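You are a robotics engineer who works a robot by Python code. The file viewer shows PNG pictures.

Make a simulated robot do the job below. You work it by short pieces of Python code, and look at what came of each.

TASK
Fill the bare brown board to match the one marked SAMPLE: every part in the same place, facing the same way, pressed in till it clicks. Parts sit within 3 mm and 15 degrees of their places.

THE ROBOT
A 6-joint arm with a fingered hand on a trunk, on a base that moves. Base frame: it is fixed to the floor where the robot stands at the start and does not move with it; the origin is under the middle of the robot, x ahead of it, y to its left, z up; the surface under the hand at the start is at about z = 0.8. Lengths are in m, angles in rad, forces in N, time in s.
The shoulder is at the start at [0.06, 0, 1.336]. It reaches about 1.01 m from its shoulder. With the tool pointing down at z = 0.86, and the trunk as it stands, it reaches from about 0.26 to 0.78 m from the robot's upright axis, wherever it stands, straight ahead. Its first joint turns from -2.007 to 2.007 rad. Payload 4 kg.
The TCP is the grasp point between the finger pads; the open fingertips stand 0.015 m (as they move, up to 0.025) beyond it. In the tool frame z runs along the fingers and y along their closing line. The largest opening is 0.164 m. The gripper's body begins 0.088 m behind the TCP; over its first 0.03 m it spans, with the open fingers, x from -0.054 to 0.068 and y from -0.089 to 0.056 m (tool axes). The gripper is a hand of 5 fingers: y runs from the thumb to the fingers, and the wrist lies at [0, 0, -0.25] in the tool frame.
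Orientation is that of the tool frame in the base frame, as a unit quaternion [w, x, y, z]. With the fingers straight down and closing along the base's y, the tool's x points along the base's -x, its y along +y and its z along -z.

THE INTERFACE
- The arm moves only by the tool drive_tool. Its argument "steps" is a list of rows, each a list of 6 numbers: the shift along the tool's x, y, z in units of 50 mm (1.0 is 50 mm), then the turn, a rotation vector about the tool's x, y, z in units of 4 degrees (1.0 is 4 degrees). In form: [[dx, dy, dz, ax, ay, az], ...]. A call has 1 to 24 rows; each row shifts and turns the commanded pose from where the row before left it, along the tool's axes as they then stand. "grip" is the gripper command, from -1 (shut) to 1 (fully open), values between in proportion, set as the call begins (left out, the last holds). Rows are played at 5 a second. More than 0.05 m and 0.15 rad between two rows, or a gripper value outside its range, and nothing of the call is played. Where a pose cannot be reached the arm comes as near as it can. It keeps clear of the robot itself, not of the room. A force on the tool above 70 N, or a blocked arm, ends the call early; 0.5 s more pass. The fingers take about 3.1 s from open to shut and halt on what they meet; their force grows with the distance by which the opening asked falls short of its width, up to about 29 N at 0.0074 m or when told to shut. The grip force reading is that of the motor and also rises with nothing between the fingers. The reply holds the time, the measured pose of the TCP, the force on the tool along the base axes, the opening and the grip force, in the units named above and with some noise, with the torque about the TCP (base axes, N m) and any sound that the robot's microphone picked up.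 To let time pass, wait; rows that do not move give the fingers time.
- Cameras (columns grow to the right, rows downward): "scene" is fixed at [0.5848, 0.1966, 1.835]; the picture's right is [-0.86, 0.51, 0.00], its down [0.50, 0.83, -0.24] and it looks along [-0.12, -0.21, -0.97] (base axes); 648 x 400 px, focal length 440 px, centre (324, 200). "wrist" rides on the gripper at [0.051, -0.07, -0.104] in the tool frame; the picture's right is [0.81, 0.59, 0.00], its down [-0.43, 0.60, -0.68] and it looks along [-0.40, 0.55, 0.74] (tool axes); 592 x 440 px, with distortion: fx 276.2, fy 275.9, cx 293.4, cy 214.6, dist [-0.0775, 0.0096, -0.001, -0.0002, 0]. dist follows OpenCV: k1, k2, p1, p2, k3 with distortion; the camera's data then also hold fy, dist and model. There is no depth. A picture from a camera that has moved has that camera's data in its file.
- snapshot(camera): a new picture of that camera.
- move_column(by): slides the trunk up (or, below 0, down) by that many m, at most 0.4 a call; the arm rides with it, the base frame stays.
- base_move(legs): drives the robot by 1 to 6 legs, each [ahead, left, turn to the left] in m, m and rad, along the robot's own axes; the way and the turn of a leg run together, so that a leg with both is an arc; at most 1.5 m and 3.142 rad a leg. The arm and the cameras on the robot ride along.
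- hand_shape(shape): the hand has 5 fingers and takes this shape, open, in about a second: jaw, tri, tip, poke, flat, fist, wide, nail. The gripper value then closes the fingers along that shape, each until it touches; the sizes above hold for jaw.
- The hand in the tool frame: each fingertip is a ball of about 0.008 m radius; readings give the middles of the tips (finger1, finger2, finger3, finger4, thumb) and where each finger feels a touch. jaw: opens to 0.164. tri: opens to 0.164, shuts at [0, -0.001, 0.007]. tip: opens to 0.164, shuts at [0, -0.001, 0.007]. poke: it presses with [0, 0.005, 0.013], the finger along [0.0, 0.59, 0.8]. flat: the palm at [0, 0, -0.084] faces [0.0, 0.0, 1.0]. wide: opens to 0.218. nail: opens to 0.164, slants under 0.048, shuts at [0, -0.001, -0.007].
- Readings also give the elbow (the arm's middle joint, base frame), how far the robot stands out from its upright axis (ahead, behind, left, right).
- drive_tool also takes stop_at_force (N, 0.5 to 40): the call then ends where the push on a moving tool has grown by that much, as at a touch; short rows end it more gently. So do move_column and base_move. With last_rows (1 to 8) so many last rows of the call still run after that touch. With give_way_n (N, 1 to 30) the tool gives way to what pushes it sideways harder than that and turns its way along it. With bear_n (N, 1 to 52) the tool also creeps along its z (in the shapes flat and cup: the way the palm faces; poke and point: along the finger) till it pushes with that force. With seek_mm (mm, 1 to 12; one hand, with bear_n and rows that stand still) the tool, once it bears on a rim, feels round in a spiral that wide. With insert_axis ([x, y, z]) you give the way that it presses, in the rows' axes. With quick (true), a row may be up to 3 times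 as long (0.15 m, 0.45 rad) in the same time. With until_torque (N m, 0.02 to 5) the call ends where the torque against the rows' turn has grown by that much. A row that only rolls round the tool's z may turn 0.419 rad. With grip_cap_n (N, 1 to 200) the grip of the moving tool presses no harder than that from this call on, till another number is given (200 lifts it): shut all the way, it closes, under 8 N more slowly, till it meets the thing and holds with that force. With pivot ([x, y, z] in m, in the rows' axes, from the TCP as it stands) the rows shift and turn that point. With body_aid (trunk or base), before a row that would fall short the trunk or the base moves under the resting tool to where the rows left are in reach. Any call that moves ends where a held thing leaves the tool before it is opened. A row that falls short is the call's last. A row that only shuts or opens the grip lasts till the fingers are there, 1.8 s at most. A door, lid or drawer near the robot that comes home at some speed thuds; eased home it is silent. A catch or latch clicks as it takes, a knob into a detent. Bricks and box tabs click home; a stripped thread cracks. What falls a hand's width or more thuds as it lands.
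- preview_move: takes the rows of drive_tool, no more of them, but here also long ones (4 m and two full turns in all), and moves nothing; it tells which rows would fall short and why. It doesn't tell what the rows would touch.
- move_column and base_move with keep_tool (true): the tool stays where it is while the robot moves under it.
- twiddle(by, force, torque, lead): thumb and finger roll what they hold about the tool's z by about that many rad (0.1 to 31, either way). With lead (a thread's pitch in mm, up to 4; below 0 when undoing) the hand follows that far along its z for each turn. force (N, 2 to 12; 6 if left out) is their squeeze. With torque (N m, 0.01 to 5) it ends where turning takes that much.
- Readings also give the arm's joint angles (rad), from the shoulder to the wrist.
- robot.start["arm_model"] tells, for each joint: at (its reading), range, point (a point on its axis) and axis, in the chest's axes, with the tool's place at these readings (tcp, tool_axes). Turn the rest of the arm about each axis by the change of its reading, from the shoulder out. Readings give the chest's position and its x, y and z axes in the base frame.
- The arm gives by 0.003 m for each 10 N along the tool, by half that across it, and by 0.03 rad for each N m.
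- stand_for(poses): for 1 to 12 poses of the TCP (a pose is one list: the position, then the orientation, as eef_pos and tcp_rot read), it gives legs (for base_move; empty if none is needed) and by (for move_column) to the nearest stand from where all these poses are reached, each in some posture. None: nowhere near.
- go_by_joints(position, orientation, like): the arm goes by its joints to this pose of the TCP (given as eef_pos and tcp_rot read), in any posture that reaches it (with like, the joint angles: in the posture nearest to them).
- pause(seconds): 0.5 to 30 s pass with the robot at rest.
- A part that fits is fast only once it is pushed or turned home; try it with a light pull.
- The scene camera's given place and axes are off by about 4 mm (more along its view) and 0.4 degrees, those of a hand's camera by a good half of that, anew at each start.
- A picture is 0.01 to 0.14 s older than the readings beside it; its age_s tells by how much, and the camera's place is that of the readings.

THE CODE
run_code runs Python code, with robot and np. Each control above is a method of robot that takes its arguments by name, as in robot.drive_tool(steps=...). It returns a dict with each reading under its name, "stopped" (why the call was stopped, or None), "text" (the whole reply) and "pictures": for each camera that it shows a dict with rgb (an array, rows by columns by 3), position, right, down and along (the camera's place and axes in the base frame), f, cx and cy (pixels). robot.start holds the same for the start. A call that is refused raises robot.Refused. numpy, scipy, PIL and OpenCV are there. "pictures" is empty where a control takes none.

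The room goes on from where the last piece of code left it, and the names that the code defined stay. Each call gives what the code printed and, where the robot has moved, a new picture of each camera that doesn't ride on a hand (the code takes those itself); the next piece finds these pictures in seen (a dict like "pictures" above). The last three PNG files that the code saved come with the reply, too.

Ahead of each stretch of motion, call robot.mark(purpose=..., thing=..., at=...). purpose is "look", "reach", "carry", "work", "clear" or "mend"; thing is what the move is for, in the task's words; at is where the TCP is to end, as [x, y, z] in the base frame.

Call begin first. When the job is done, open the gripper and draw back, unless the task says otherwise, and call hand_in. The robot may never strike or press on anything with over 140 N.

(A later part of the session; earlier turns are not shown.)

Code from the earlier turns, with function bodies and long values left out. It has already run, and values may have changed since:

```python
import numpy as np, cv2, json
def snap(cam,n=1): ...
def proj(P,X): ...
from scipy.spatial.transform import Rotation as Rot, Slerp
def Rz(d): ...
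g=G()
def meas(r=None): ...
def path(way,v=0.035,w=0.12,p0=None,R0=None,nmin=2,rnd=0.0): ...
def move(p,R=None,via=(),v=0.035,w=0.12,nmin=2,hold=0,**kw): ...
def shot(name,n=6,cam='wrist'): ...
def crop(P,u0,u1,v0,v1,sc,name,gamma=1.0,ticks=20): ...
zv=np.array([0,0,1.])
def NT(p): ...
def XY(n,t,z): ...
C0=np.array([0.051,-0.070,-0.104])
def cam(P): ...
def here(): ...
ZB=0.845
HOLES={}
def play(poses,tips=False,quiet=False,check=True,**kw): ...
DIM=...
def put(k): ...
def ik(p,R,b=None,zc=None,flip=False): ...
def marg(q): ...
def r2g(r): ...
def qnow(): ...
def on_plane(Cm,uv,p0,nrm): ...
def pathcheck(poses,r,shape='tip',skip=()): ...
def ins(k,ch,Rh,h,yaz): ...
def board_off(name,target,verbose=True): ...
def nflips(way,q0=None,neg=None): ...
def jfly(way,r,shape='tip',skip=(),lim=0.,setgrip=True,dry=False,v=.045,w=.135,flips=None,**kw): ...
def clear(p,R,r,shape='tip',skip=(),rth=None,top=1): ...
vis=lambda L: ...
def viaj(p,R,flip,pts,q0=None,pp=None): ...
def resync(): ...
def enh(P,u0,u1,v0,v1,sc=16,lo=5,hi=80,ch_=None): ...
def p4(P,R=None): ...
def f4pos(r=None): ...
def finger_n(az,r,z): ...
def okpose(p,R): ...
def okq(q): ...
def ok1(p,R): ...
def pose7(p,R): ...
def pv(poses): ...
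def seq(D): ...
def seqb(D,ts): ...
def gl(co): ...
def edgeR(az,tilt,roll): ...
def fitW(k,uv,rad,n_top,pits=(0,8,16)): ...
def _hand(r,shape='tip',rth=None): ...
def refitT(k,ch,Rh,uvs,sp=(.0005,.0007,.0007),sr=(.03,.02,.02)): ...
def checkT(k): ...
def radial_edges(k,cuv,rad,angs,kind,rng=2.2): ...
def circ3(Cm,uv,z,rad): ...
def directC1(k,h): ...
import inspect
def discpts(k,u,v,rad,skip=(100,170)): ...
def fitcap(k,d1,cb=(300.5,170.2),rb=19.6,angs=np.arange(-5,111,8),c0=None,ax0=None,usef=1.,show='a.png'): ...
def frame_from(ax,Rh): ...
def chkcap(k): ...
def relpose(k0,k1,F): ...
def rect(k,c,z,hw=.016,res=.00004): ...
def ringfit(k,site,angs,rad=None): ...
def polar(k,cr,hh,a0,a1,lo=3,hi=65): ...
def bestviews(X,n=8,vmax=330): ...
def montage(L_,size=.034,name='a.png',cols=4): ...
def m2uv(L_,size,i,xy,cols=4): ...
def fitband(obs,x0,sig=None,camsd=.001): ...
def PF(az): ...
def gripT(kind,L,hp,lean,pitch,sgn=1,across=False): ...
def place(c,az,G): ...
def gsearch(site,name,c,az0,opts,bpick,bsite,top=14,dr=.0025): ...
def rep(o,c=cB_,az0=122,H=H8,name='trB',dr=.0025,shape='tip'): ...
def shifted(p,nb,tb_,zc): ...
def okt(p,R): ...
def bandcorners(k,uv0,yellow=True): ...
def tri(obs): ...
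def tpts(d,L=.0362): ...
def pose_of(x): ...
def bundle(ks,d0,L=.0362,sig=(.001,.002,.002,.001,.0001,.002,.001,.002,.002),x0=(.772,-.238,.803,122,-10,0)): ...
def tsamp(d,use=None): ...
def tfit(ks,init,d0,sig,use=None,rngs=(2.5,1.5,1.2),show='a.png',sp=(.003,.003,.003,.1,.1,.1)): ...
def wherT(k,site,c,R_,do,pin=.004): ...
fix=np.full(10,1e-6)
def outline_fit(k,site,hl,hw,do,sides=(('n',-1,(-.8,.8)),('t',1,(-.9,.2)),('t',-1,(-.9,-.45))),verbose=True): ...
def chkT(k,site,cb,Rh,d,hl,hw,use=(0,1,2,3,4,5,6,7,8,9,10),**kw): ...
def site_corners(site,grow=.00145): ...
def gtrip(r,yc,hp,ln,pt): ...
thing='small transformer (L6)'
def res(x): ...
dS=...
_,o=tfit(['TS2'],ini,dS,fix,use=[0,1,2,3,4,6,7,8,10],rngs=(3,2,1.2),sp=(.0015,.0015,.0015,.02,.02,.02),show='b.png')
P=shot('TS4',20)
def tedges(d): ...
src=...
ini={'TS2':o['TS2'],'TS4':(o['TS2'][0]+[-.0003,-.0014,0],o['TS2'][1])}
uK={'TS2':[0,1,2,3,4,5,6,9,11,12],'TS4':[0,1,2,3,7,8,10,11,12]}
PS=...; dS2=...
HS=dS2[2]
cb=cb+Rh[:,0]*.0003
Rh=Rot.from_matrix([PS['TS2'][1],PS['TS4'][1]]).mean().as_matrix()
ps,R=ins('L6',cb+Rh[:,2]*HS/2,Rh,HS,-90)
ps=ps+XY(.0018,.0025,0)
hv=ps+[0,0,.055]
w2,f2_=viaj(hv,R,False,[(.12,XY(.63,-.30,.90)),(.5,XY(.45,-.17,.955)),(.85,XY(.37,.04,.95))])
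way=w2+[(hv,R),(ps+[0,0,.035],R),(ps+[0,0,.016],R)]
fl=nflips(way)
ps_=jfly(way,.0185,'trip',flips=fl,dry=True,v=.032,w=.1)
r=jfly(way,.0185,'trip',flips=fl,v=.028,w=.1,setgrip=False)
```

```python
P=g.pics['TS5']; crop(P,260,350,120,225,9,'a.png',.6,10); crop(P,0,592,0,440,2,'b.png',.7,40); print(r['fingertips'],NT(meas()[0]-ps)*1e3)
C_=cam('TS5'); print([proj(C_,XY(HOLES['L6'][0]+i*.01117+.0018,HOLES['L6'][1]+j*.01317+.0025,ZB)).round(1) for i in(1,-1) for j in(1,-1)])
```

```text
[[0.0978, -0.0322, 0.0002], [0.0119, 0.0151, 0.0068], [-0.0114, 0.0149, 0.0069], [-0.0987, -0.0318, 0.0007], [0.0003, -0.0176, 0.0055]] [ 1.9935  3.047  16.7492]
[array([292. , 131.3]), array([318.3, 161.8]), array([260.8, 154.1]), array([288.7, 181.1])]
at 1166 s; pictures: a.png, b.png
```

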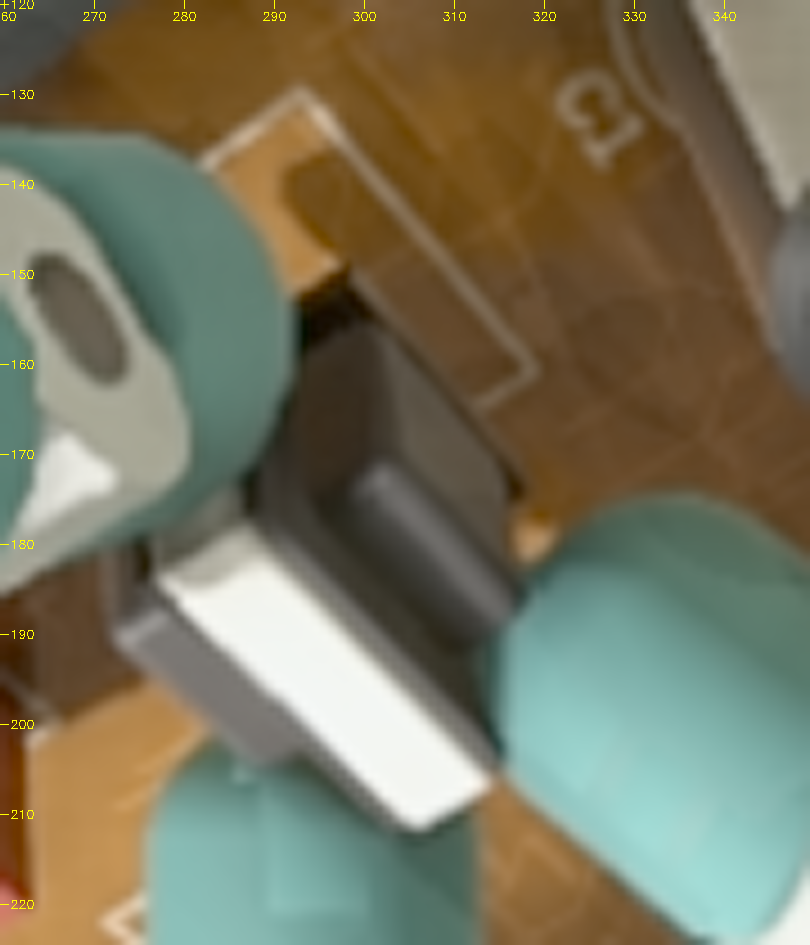

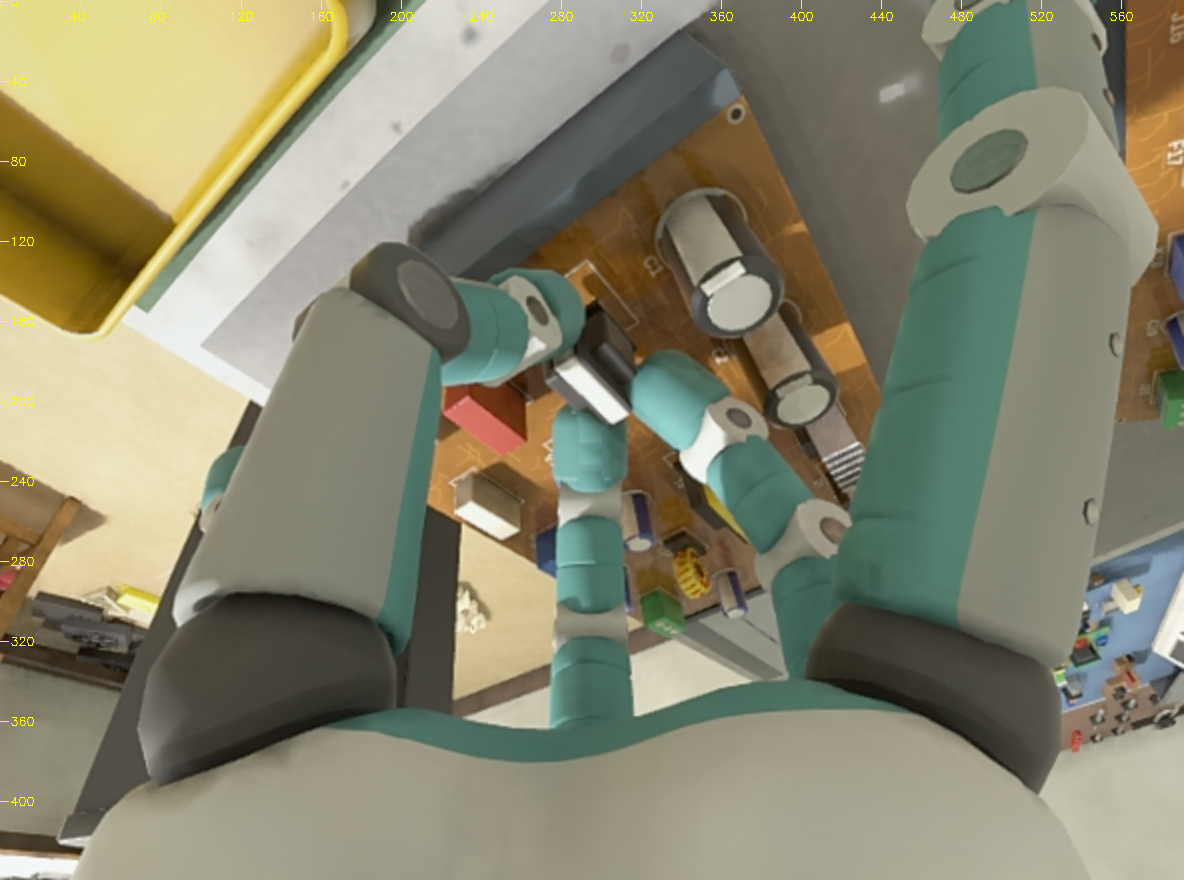

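```python
SIDES=(('n',1,(-.85,.85)),('t',1,(.35,.9)),('t',-1,(.68,.9)))
def chkS(k,cb,Rh,do0,new=True,sides=SIDES):
    if new: shot(k,20)
    do,rot=outline_fit(k,'L6',.01317,.01117,do0,sides=sides,verbose=False); do,rot=outline_fit(k,'L6',.01317,.01117,do,sides=sides); print('do',(NT(do)*1e3).round(2))
    _,o=tfit([k],{k:(cb,Rh)},dS3,fix,use=[0,1,2,3,7,8,10,12],rngs=(1.2,1.),show='b.png',sp=(.0003,.0003,.0003,.012,.012,.012)); wherT(k,'L6',*o[k],do); e=wherT(k,'L6',cb,Rh,do); return o[k],do,e
sc_=.993; dS3=dS2*sc_; dS3[3]=.0188*sc_; cb3=C0+(cb-C0)*sc_; print(cb3)
o5,do,e=chkS('TS5',cb3,Rh,XY(.0022,.0032,0),new=False)
```

```text
[-0.     -0.0016  0.0188]
outline d [-0.   -0.01] rot -0.11 scale -0.0086 n 24 res 0.38
do [2.76 2.83 0.  ]
TS5 base [-0.26 -1.34 19.03] axis [ 0.051  0.097 -0.994] x [-0.005  0.995  0.097] sd [0.11 0.21 0.27] [0.3 0.3 0.4] n 50
TS5 base [ 1.01  3.03 17.35] pins [ 1.02  2.99 13.35] lean [-0.2  0.5] yaw -0.9
TS5 base [ 1.23  3.27 17.57] pins [ 1.2   3.26 13.57] lean [0.3 0. ] yaw -0.5
at 1166 s; pictures: b.png
```

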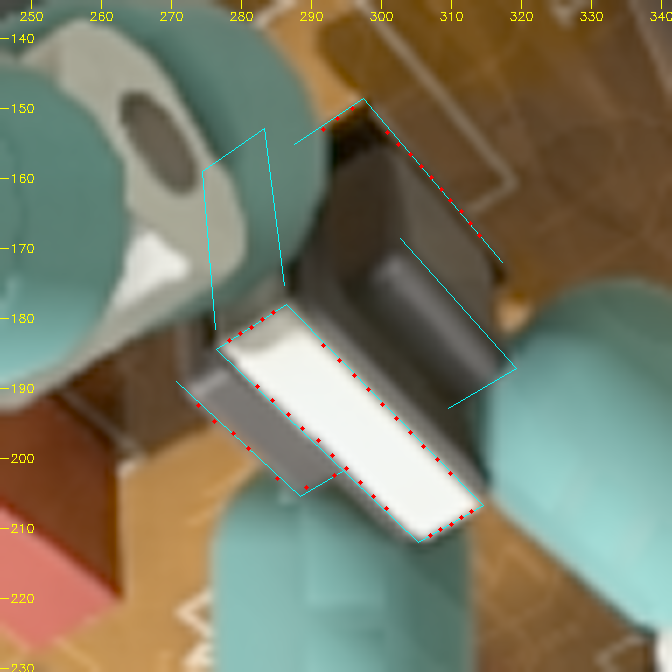

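```python
cb3=(cb3+2*o5[0])/3; Rh=Rot.from_matrix([Rh,o5[1]]).mean().as_matrix(); en=NT(wherT('TS5','L6',cb3,Rh,do))
Rn=Rz(.5)@g.R; pin_t=cb3-Rh[:,2]*.004; p0=g.p+g.R@pin_t-Rn@pin_t
r=move(p0-XY(en[0]*.8,en[1]*.7,en[2]-.003),Rn,via=[(p0-XY(en[0]*.8,en[1]*.7,.004),Rn)],v=.003,stop_at_force=2.,hold=2)
o6,do,e=chkS('TS6',cb3,Rh,do); crop(g.pics['TS6'],270,340,130,210,11,'a.png',.6,10);
```

```text
TS5 base [ 1.08  3.11 17.42] pins [ 1.08  3.09 13.42] lean [0.1 0.3] yaw -0.7
t 1167.5 ntz [0.3628 0.1213 0.8701] err [-1.3 -0.1 -0.9] deg [-0.1  0.3 -0.4] F [0.4, 0.3, 0.2] w 0.0185 gf 4.0 stop 
    mean force: [0.19, -0.05, -0.24]
    touch: [-, [0.0079, 0.0084, 0.0068], [-0.008, 0.0091, 0.0082], -, [-0.0005, -0.0119, 0.0071]]
outline d [-0.   -0.02] rot -0.16 scale -0.0076 n 24 res 0.53
do [2.17 3.59 0.  ]
TS6 base [-0.37 -1.42 19.08] axis [ 0.063  0.101 -0.993] x [-0.006  0.995  0.101] sd [0.13 0.17 0.22] [0.3 0.3 0.4] n 43
TS6 base [-0.62  0.52  5.99] pins [-0.65  0.5   1.99] lean [0.5 0.3] yaw -0.4
TS6 base [-0.45  0.53  6.13] pins [-0.45  0.51  2.13] lean [-0.   0.3] yaw -0.1
at 1168 s; pictures: scene, b.png, a.png
```

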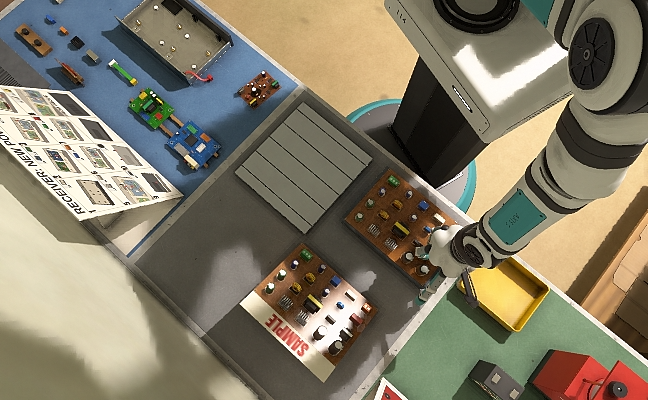

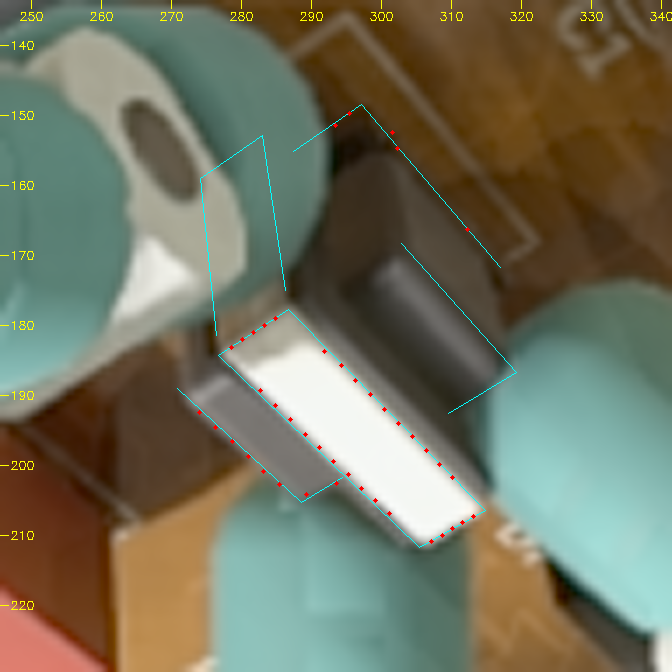

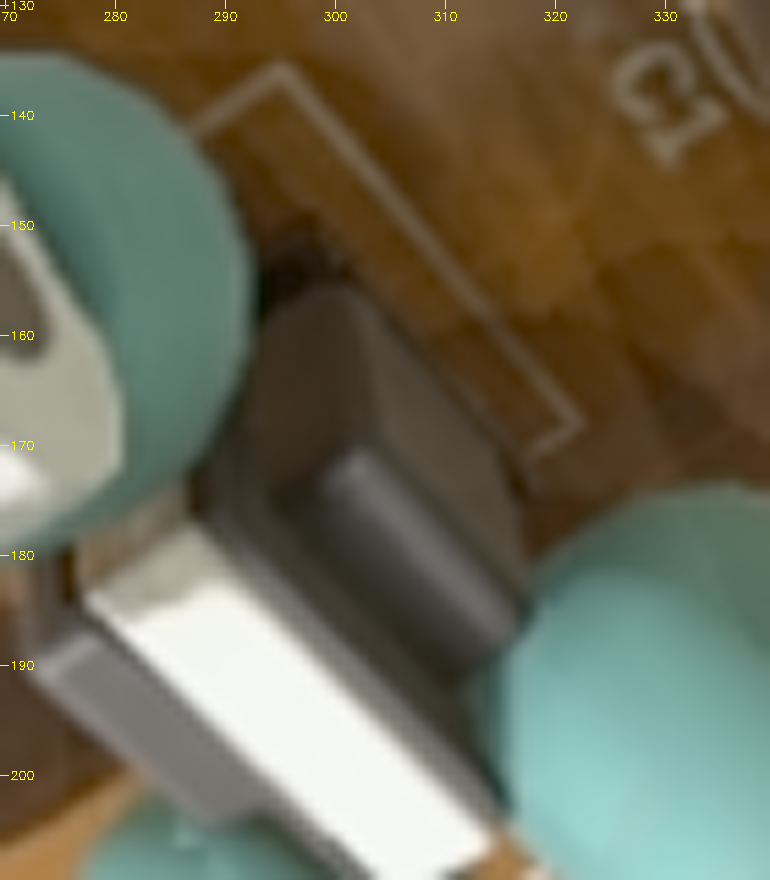

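```python
r=move(g.p+XY(.0005,-.0005,-.0008),g.R,v=.001,stop_at_force=1.5,hold=2)
o7,do,e=chkS('TS7',cb3,Rh,do)
```

```text
t 1168.7 ntz [0.3641 0.1197 0.8708] err [-0.3 -0.8  0.6] deg [-0.1  0.3 -0.4] F [0.9, 0.3, 0.9] w 0.0185 gf 4.1 stop 
    mean force: [0.0, 0.4, -0.58]
    touch: [-, [0.008, 0.0088, 0.0069], [-0.0077, 0.0097, 0.0075], -, [0.0, -0.0118, 0.0079]]
outline d [-0.01 -0.15] rot -0.11 scale -0.0 n 12 res 0.84
do [2.18 3.83 0.  ]
TS7 base [-0.3  -1.47 19.06] axis [ 0.06   0.103 -0.993] x [-0.008  0.995  0.103] sd [0.1  0.17 0.22] [0.3 0.3 0.4] n 47
TS7 base [ 0.7  -1.24  6.71] pins [ 0.68 -1.26  2.71] lean [0.3 0.3] yaw -0.5
TS7 base [ 0.81 -1.28  6.83] pins [ 0.81 -1.31  2.83] lean [0.  0.3] yaw -0.1
at 1169 s; pictures: scene, b.png
```

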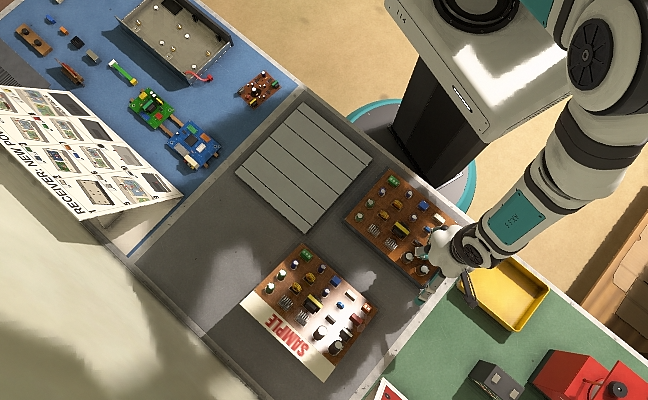

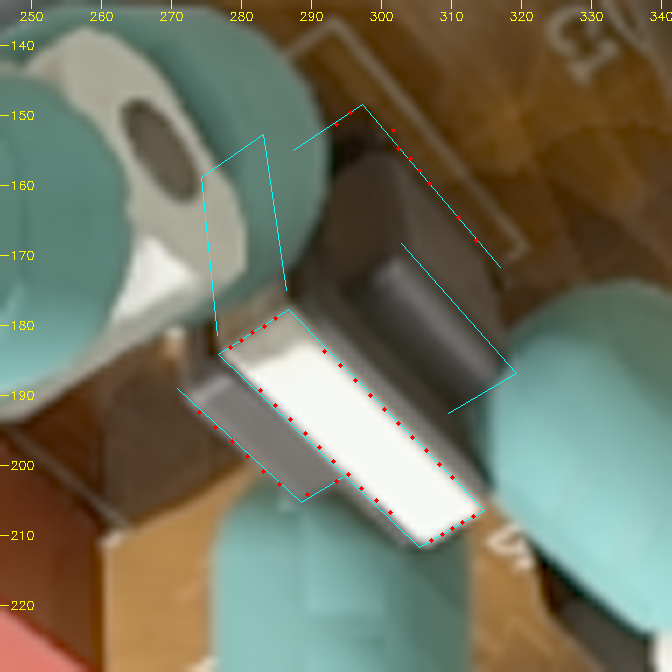

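```python
def seed(k,uv): return on_plane(cam(k),uv,XY(0,0,ZB),zv)-XY(HOLES['L6'][0]+.0111,HOLES['L6'][1]+.0131,ZB)
o7,do,e=chkS('TS7',cb3,Rh,seed('TS7',(293.3,136.4)),new=False)
C_=cam('TS6'); C5=cam('TS5')
FS=[tuple(proj(C_,on_plane(C5,u,XY(0,0,z_),zv)+XY(-.0006,.00076,0)))+(z_,) for u,z_ in(((293,129.5),ZB),((319,160.7),ZB),((367.5,57),ZB),((372,48),ZB),((325,132),ZB),((329,137),ZB),((359,177),ZB),((263,201),ZB),((272,222),ZB),((234,16),.8),((198,63),.8),((310,26),.8),((172,92),.8),((101,172),.8),((347,145),ZB+.034),((370,130),ZB+.034),((222,204),ZB+.0186),((263,220),ZB+.0186),((226,246),ZB+.0138),((260,257),ZB+.0138))]
relpose('TS6','TS7',FS); relpose('TS6','TS5',FS)
```

```text
outline d [-0.01 -0.04] rot -0.26 scale 0.0025 n 21 res 0.91
do [2.16 1.67 0.  ]
TS7 base [-0.3  -1.47 19.06] axis [ 0.06   0.103 -0.993] x [-0.008  0.995  0.103] sd [0.1  0.17 0.22] [0.3 0.3 0.4] n 47
TS7 base [0.72 0.92 6.71] pins [0.7  0.9  2.71] lean [0.3 0.3] yaw -0.5
TS7 base [0.83 0.87 6.83] pins [0.83 0.85 2.83] lean [0.  0.3] yaw -0.1
TS7 TCP vs TS6 [ 0.73 -0.5  -0.64] sd [0.05 0.07 0.08] res 0.06
TS5 TCP vs TS6 [ 1.33  2.05 10.37] sd [0.05 0.08 0.11] res 0.09
at 1169 s; pictures: b.png
```

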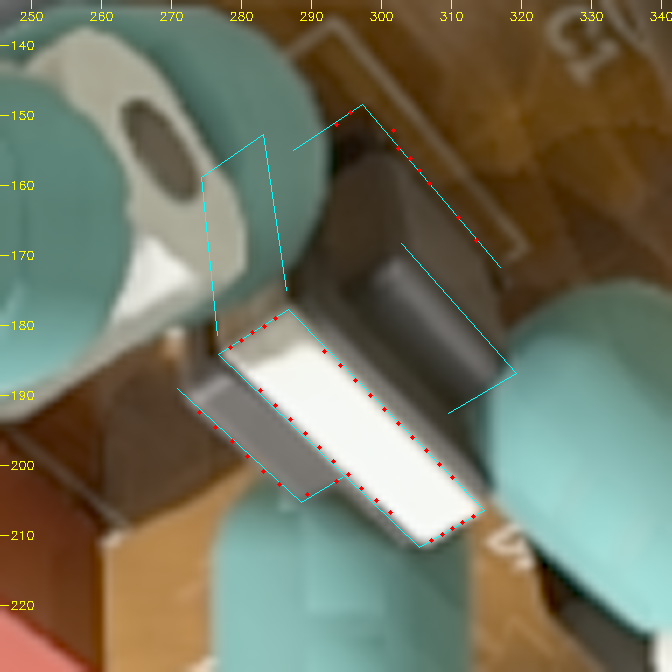

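```python
r=move(g.p+XY(-.0003,-.0004,-.002),g.R,via=[(g.p+XY(-.0003,-.0004,-.0008),g.R)],v=.001,stop_at_force=1.5,hold=2)
P=shot('TS8',16); pt8=relpose('TS7','TS8',[tuple(proj(cam('TS7'),on_plane(cam('TS6'),f[:2],XY(0,0,f[2]),zv)+XY(0,-.0019,0)))+(f[2],) for f in FS])
_,o=tfit(['TS8'],{'TS8':(cb3,Rh)},dS3,fix,use=[0,1,2,3,10,12],rngs=(1.2,1.),show='b.png',sp=(.0003,.0003,.0003,.012,.012,.012))
```

```text
t 1170.1 ntz [0.3633 0.1195 0.8691] err [-0.8 -0.9  0.9] deg [-0.1  0.3 -0.4] F [-1.1, 0.5, 0.0] w 0.0185 gf 4.0 stop 
    mean force: [-0.07, -0.04, -0.26]
    touch: [-, [0.0077, 0.0089, 0.0075], [-0.0085, 0.0107, 0.0072], -, [-0.0005, -0.012, 0.0067]]
TS8 TCP vs TS7 [-0.46 -0.36 -1.68] sd [0.03 0.05 0.07] res 0.06
TS8 base [-0.43 -1.52 19.02] axis [ 0.067  0.104 -0.992] x [-0.003  0.995  0.104] sd [0.19 0.2  0.23] [0.3 0.5 0.5] n 38
at 1170 s; pictures: scene, b.png
```

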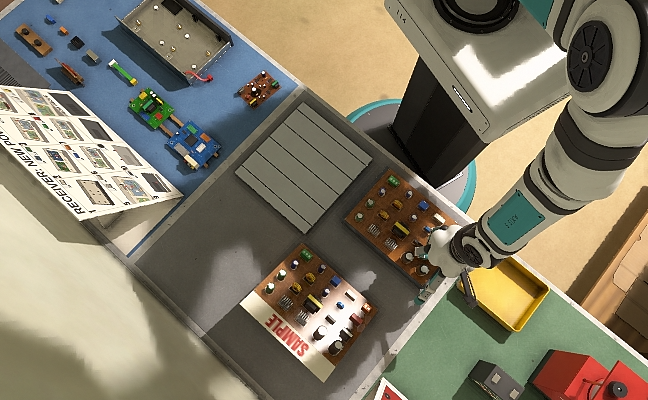

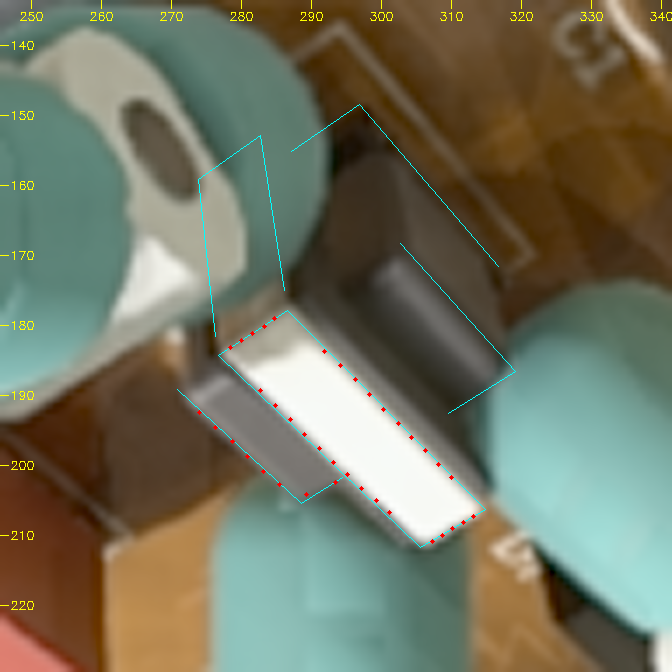

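```python
robot.mark(purpose='work',thing=thing,at=list(ps))
r=move(g.p+XY(0,0,-.0038),g.R,v=.001,stop_at_force=2.,hold=2); print('SNAP' if 'snap' in r['text'] else 'no snap')
F7=[tuple(proj(cam('TS7'),on_plane(cam('TS6'),f[:2],XY(0,0,f[2]),zv)+XY(0,-.0019,0)))+(f[2],) for f in FS]
P=shot('TS9',16); relpose('TS7','TS9',F7)
_,o=tfit(['TS9'],{'TS9':(cb3,Rh)},dS3,fix,use=[0,1,2,3,10,12],rngs=(1.8,1.),show='b.png',sp=(.0005,.0005,.0005,.02,.02,.02))
```

```text
t 1171.8 ntz [0.3647 0.1201 0.8657] err [ 0.3  0.1 -2.5] deg [ 0.1  0.3 -0.4] F [0.7, 1.0, -3.9] w 0.019 gf 3.9 stop stopped in row 6: the force on the tool changed by as much a
    touch: [-, [0.0082, 0.0096, 0.0065], [-0.0083, 0.0093, 0.0058], -, [0.0003, -0.0123, 0.0063]]
    heard: snap
SNAP
TS9 TCP vs TS7 [-0.41 -0.01 -4.79] sd [0.03 0.06 0.09] res 0.11
TS9 base [-0.6  -1.58 19.39] axis [ 0.076  0.113 -0.991] x [-0.002  0.994  0.113] sd [0.29 0.37 0.44] [0.4 0.5 0.5] n 38
at 1172 s; pictures: scene, b.png
```

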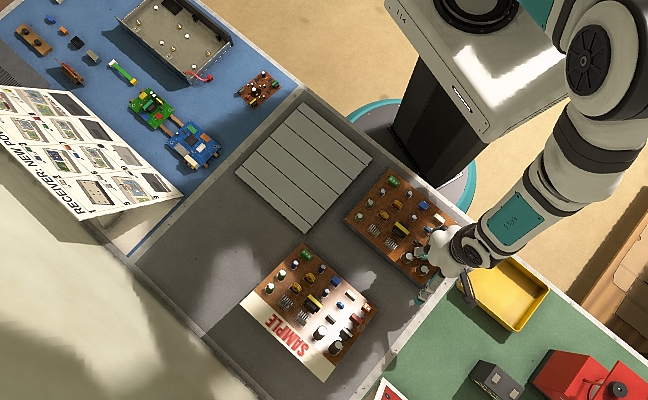

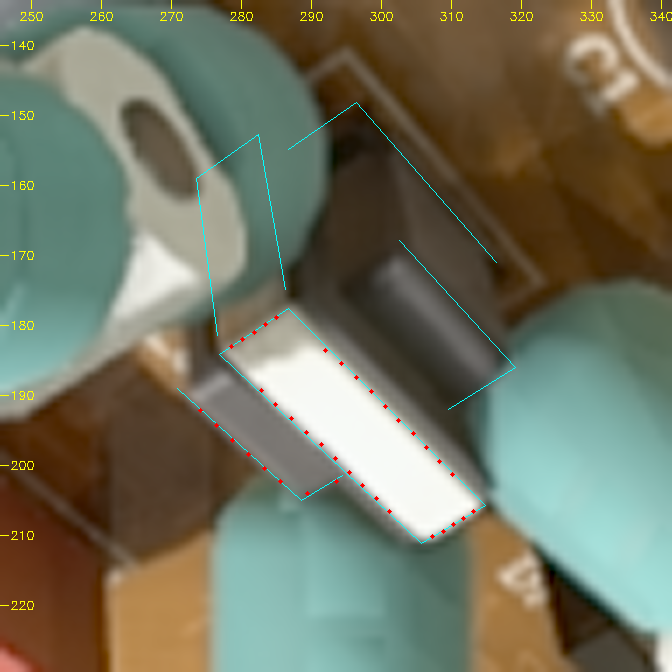

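```python
robot.mark(purpose='clear',thing=thing,at=list(here()+[0,0,.05]))
r=play([(g.p-[0,0,.0008],g.R)]*5,grip=r2g(.0228)); print(r['fingertips'],'POP' if 'pop' in r['text'] else 'no pop', r['text'][-200:] if 'heard' in r['text'] else '')
DIM['L6']=(23.5,19.4,20.4); put('L6')
P=shot('TS10',8); crop(P,250,360,125,235,8,'a.png',.6,10);
```

```text
t 1173.8 ntz [0.3644 0.1198 0.8652] err [-0.2 -0.3  0.3] deg [-0.1  0.3 -0.4] F [0.0, -0.5, 1.5] w 0.0286 gf 0.0 stop 
    mean force: [0.14, 0.02, -0.21]
[[0.112, -0.0373, -0.0099], [0.0131, 0.0176, 0.0064], [-0.0137, 0.0186, 0.0081], [-0.1118, -0.0361, -0.0109], [-0.0001, -0.0227, 0.007]] no pop
at 1174 s; pictures: scene, a.png
```

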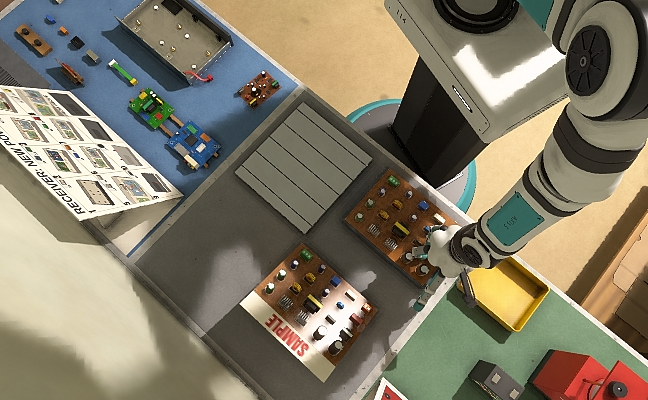

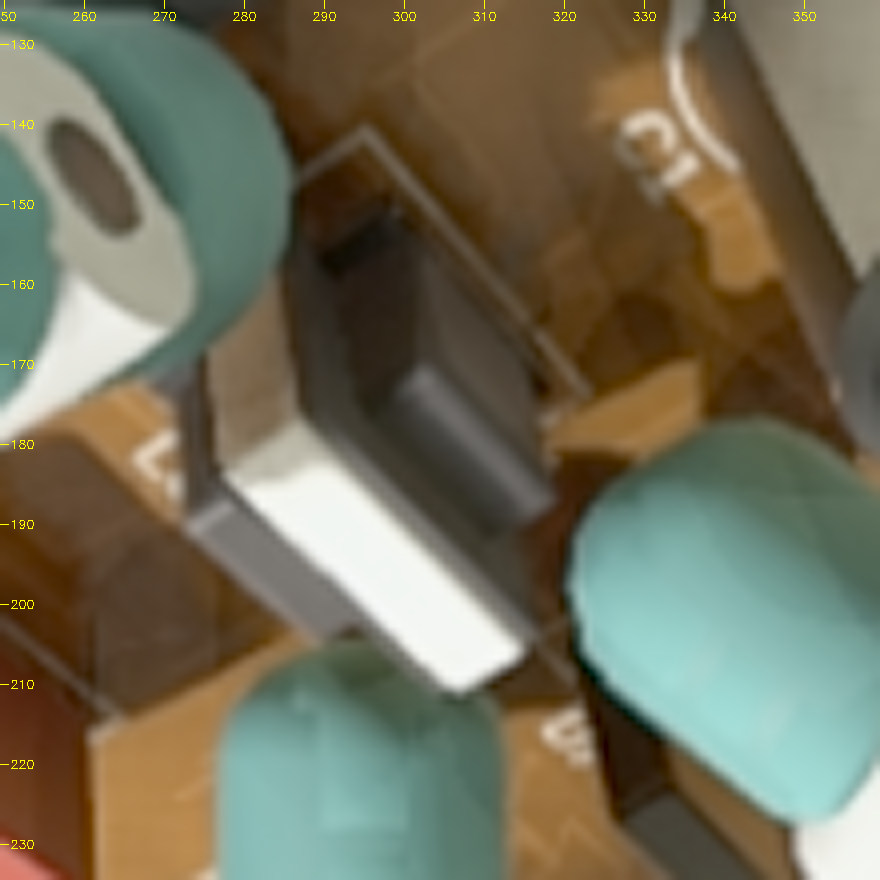

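```python
resync(); p0=here(); end=XY(.385,.165,1.0)
robot.mark(purpose='clear',thing=thing,at=list(end))
ps2=[(p0+[0,0,h_],g.R) for h_ in(.004,.011,.021,.034,.048)]; print(pathcheck(ps2,.0228,'tip',('bL6',)))
ps3=path([(end,g.R)],.03,.1); print(ok1(end,g.R),clear(end,g.R,.09),clear(p0+[0,0,.048],g.R,.03),ik(end,g.R).round(2))
r=play(ps2); print('POP' if 'pop' in r['text'] else 'no pop')
if not r['stopped'] and 'pop' not in r['text']:
    r=move(end,g.R,v=.03,grip=1.,grip_cap_n=200,hold=5)
    P=shot('END',24); crop(P,0,592,0,440,3,'a.png',.75,0); Sc=snap('scene',16); g.pics['SEND']=Sc; crop(Sc,230,480,155,390,6,'b.png',.8,0)
```

```text
((4.6, 'bC2', 'f2'), 0)
. (114.3, 'bin', 'th') (25.4, 'bC2', 'f2') [-1.13  0.59  0.    2.08 -0.23  0.52  2.59]
t 1175.2 ntz [0.3622 0.1181 0.9135] err [-1.6 -2.3  0.3] deg [ 0.  -0.  -0.1] F [-0.7, 0.8, 0.0] w 0.0287 gf 0.1 stop 
no pop
t 1177.7 ntz [0.3829 0.1643 0.9995] err [-1.8 -1.3 -0.5] deg [ 0.  -0.  -0.1] F [-0.2, 0.3, 0.7] w 0.1637 gf 0.0 stop 
    mean force: [-0.03, 0.17, -0.09]
at 1178 s; pictures: scene, a.png, b.png
```

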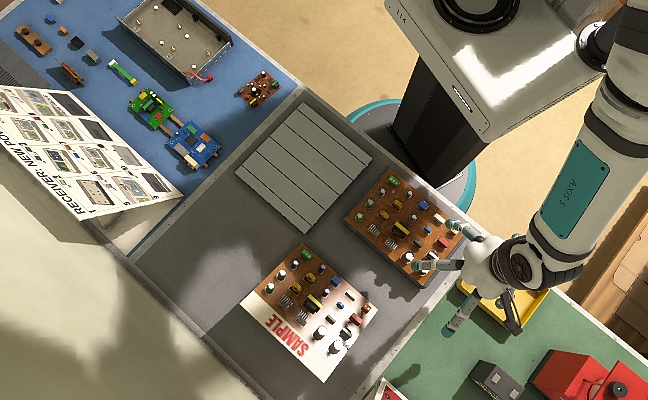

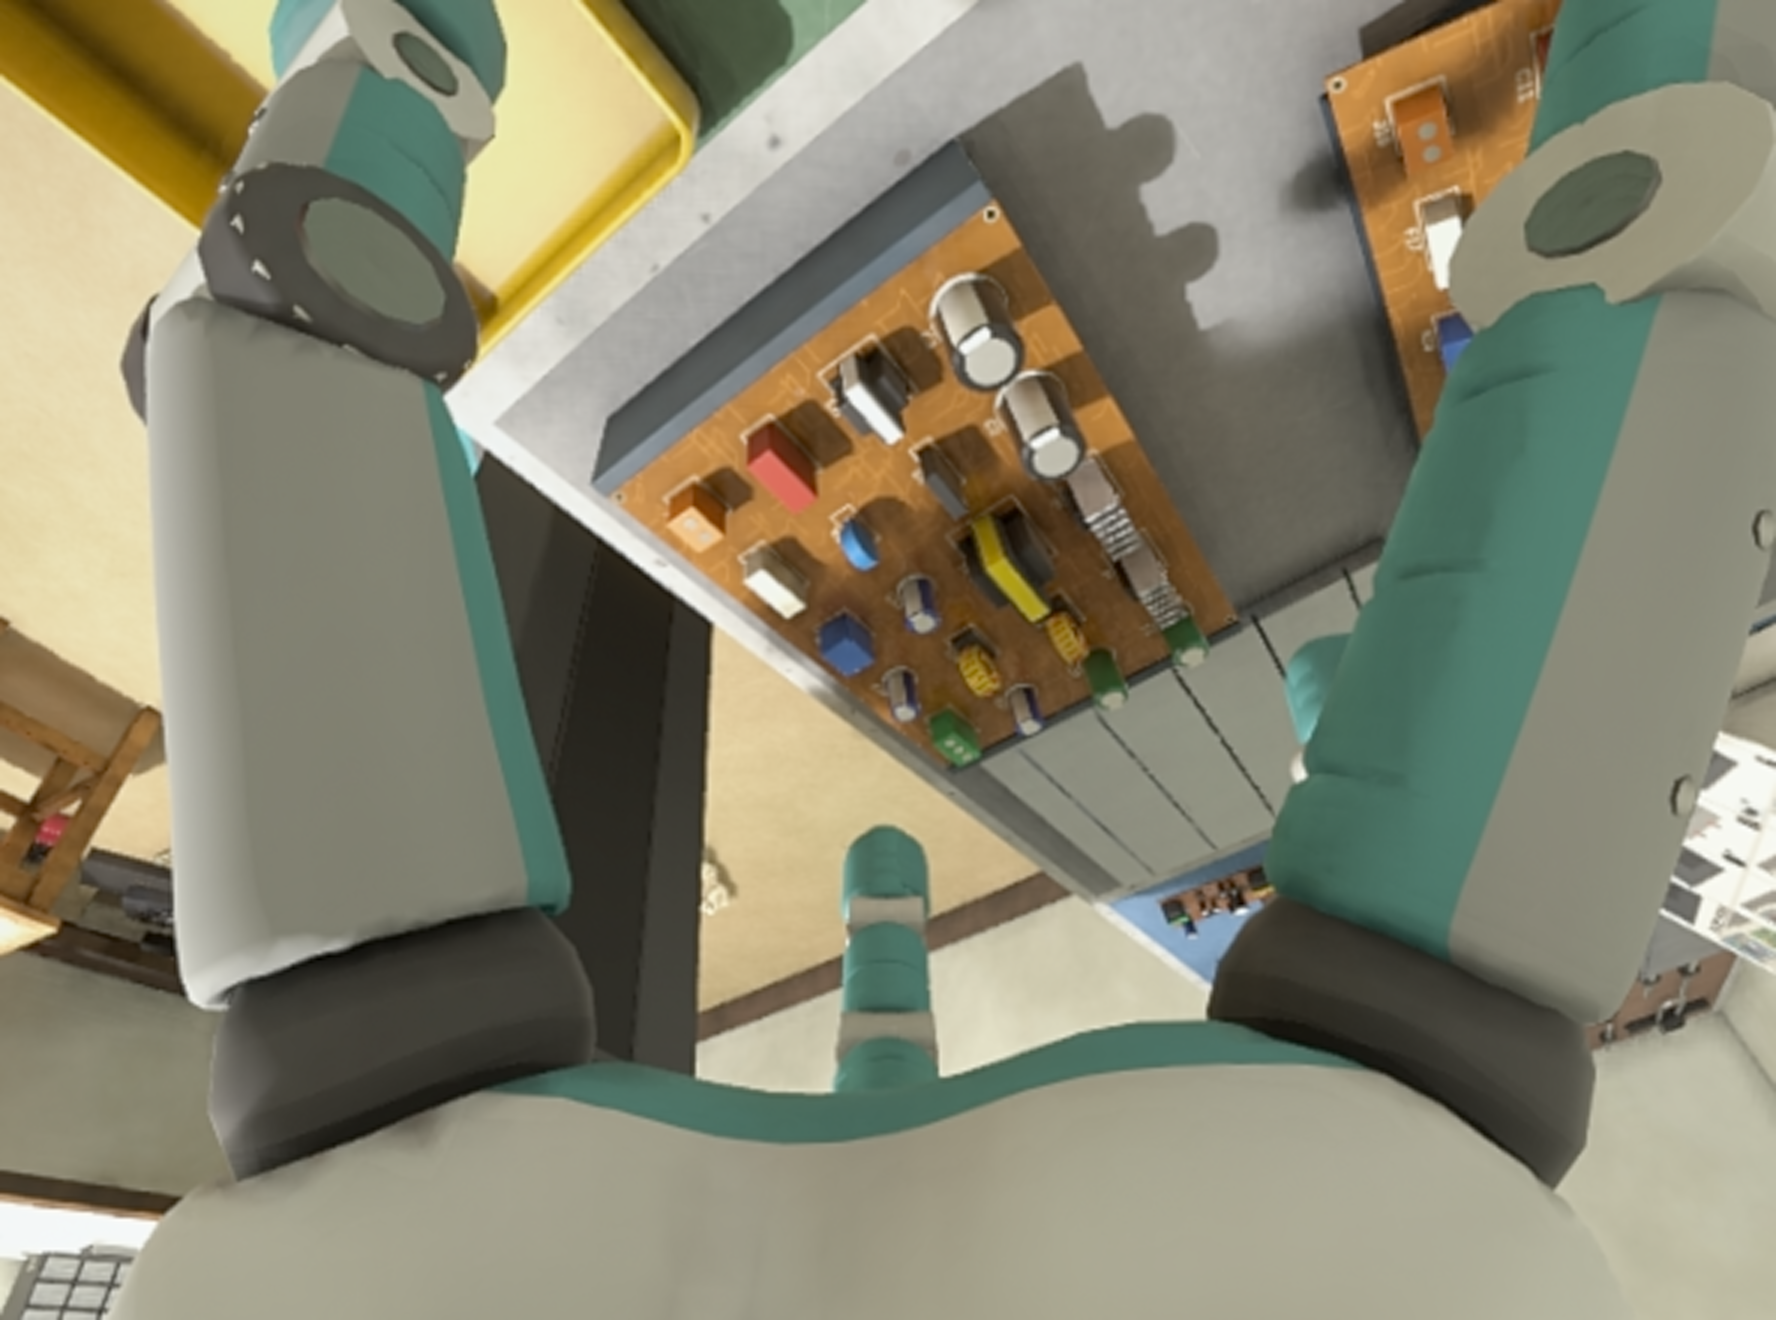

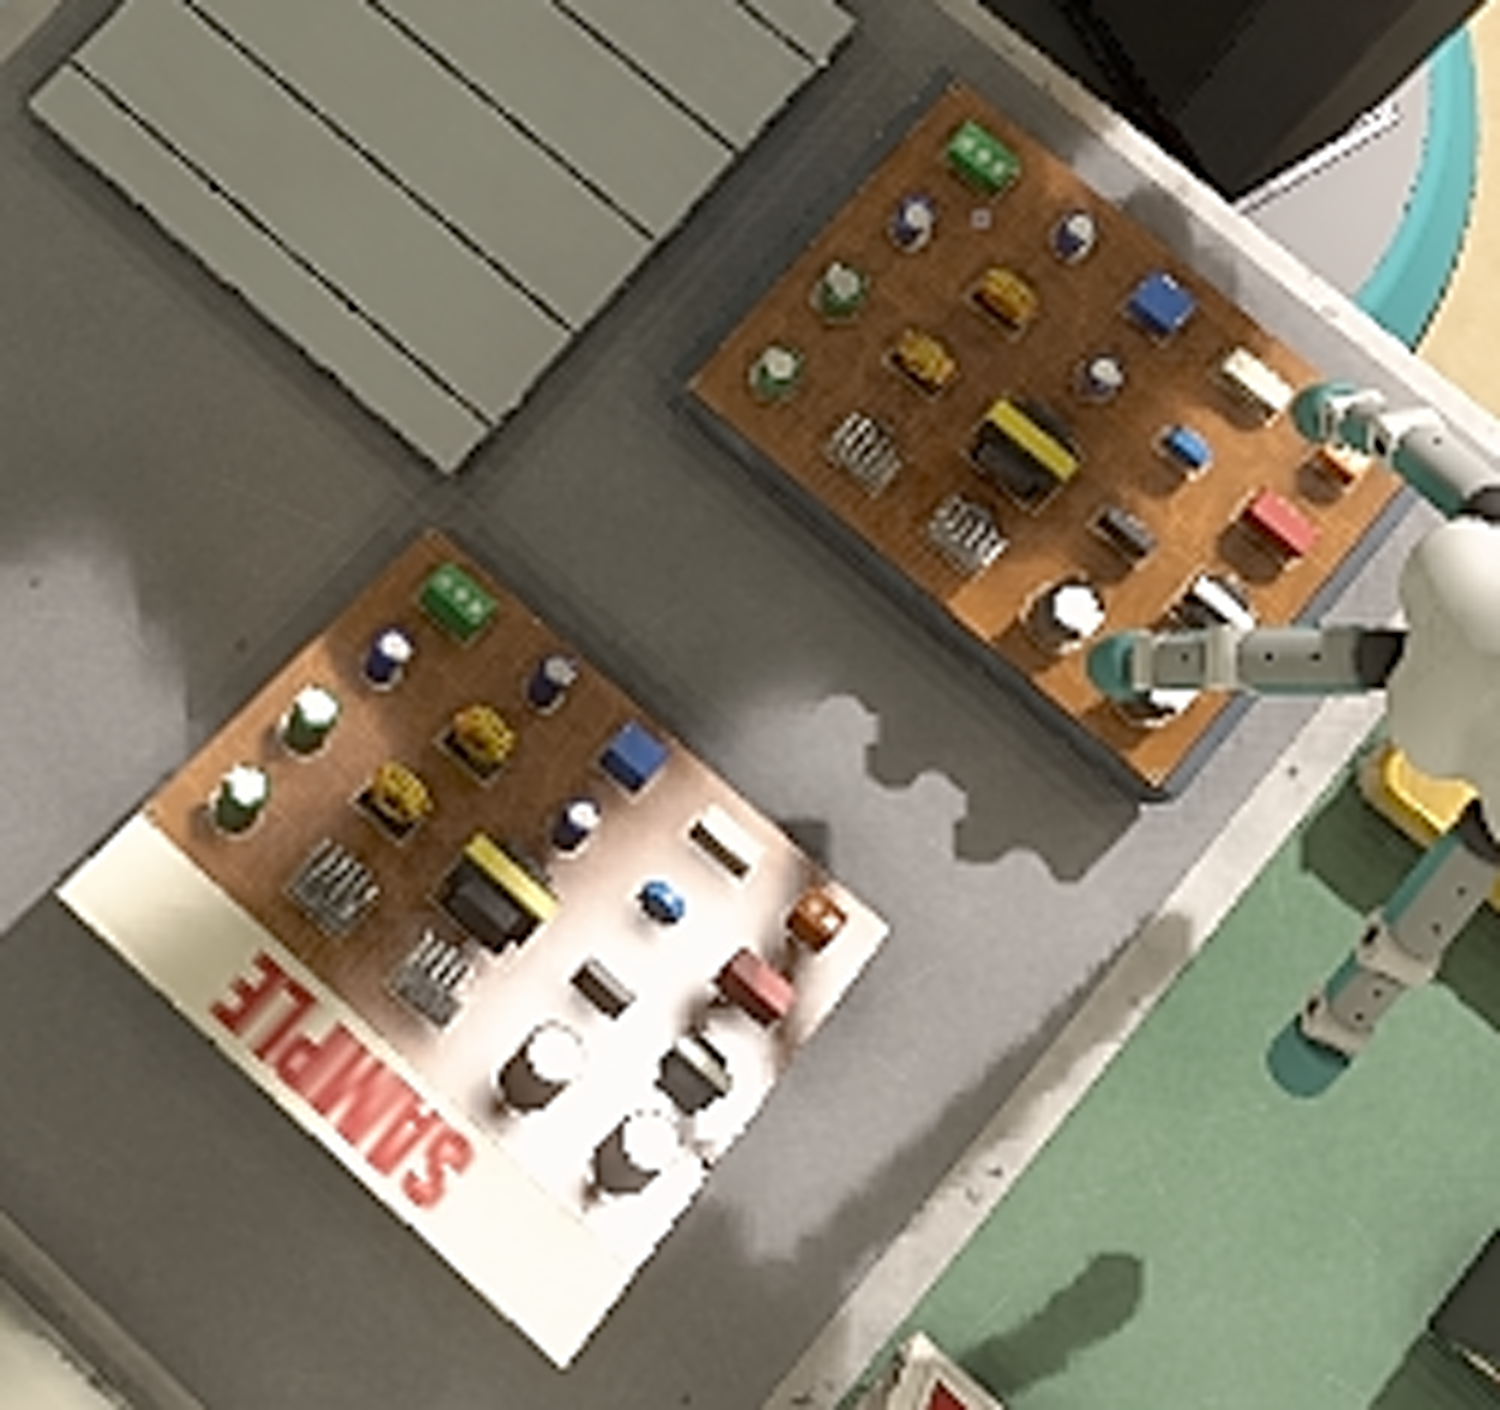

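```python
Xs=NT(on_plane(cam('SEND'),(230+980/6-.5,155+218/6-.5),XY(0,0,ZB),zv)); print('spot',Xs.round(4))
def views2(X,tmin,n,azpref=None):
    L_=[x for x in bestviews(X,400,vmax=340) if g.pics[x[1]]['r'].get('t',0)>=tmin and x[4]<62]
    return L_[:n]
Ls=views2(XY(*Xs),0,60); print([(x[1],x[0],g.pics[x[1]]['r']['t']) for x in Ls[:20]])
late=[x for x in Ls if g.pics[x[1]]['r']['t']>900][:4]; early=[x for x in Ls if g.pics[x[1]]['r']['t']<=900][:4]
montage(early+late,.03,'a.png')
crop(g.pics['END'],190,430,50,275,7,'b.png',.7,0);
```

```text
spot [ 0.3011 -0.0435  0.845 ]
[('G10', 0.157, 695.2), ('G11', 0.158, 698.5), ('G9', 0.158, 693.4), ('V29', 0.162, 1018.8), ('G8', 0.172, 690.7), ('T37', 0.174, 395.5), ('T35', 0.179, 392.2), ('T38', 0.179, 398.3), ('T36', 0.181, 393.5), ('T34', 0.182, 390.6), ('T33', 0.183, 389.1), ('K3', 0.187, 137.4), ('T32', 0.187, 386.5), ('T10', 0.189, 360.6), ('K2', 0.19, 135.7), ('V32', 0.191, 1028.1), ('K1', 0.202, 133.0), ('N', 0.204, 49.2), ('A', 0.271, 3.4), ('END', 0.402, 1177.7)]
Traceback (most recent call last):
  File "code634", line 6, in <module>
    late=[x for x in Ls if g.pics[x[1]]['r']['t']>900][:4]; early=[x for x in Ls if g.pics[x[1]]['r']['t']<=900][:4]
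                           ~~~~~~~~~~~~~~~~~^^^^^
KeyError: 't'
at 1178 s; pictures: none, as the robot has not moved
```

```python
pick=[x for nm_ in('A','N','K2','T35','G10','V29','V32','END') for x in Ls if x[1]==nm_]
montage(pick,.03,'a.png')
crop(g.pics['END'],190,430,50,275,7,'b.png',.7,0);
```

```text
at 1178 s; pictures: a.png, b.png
```

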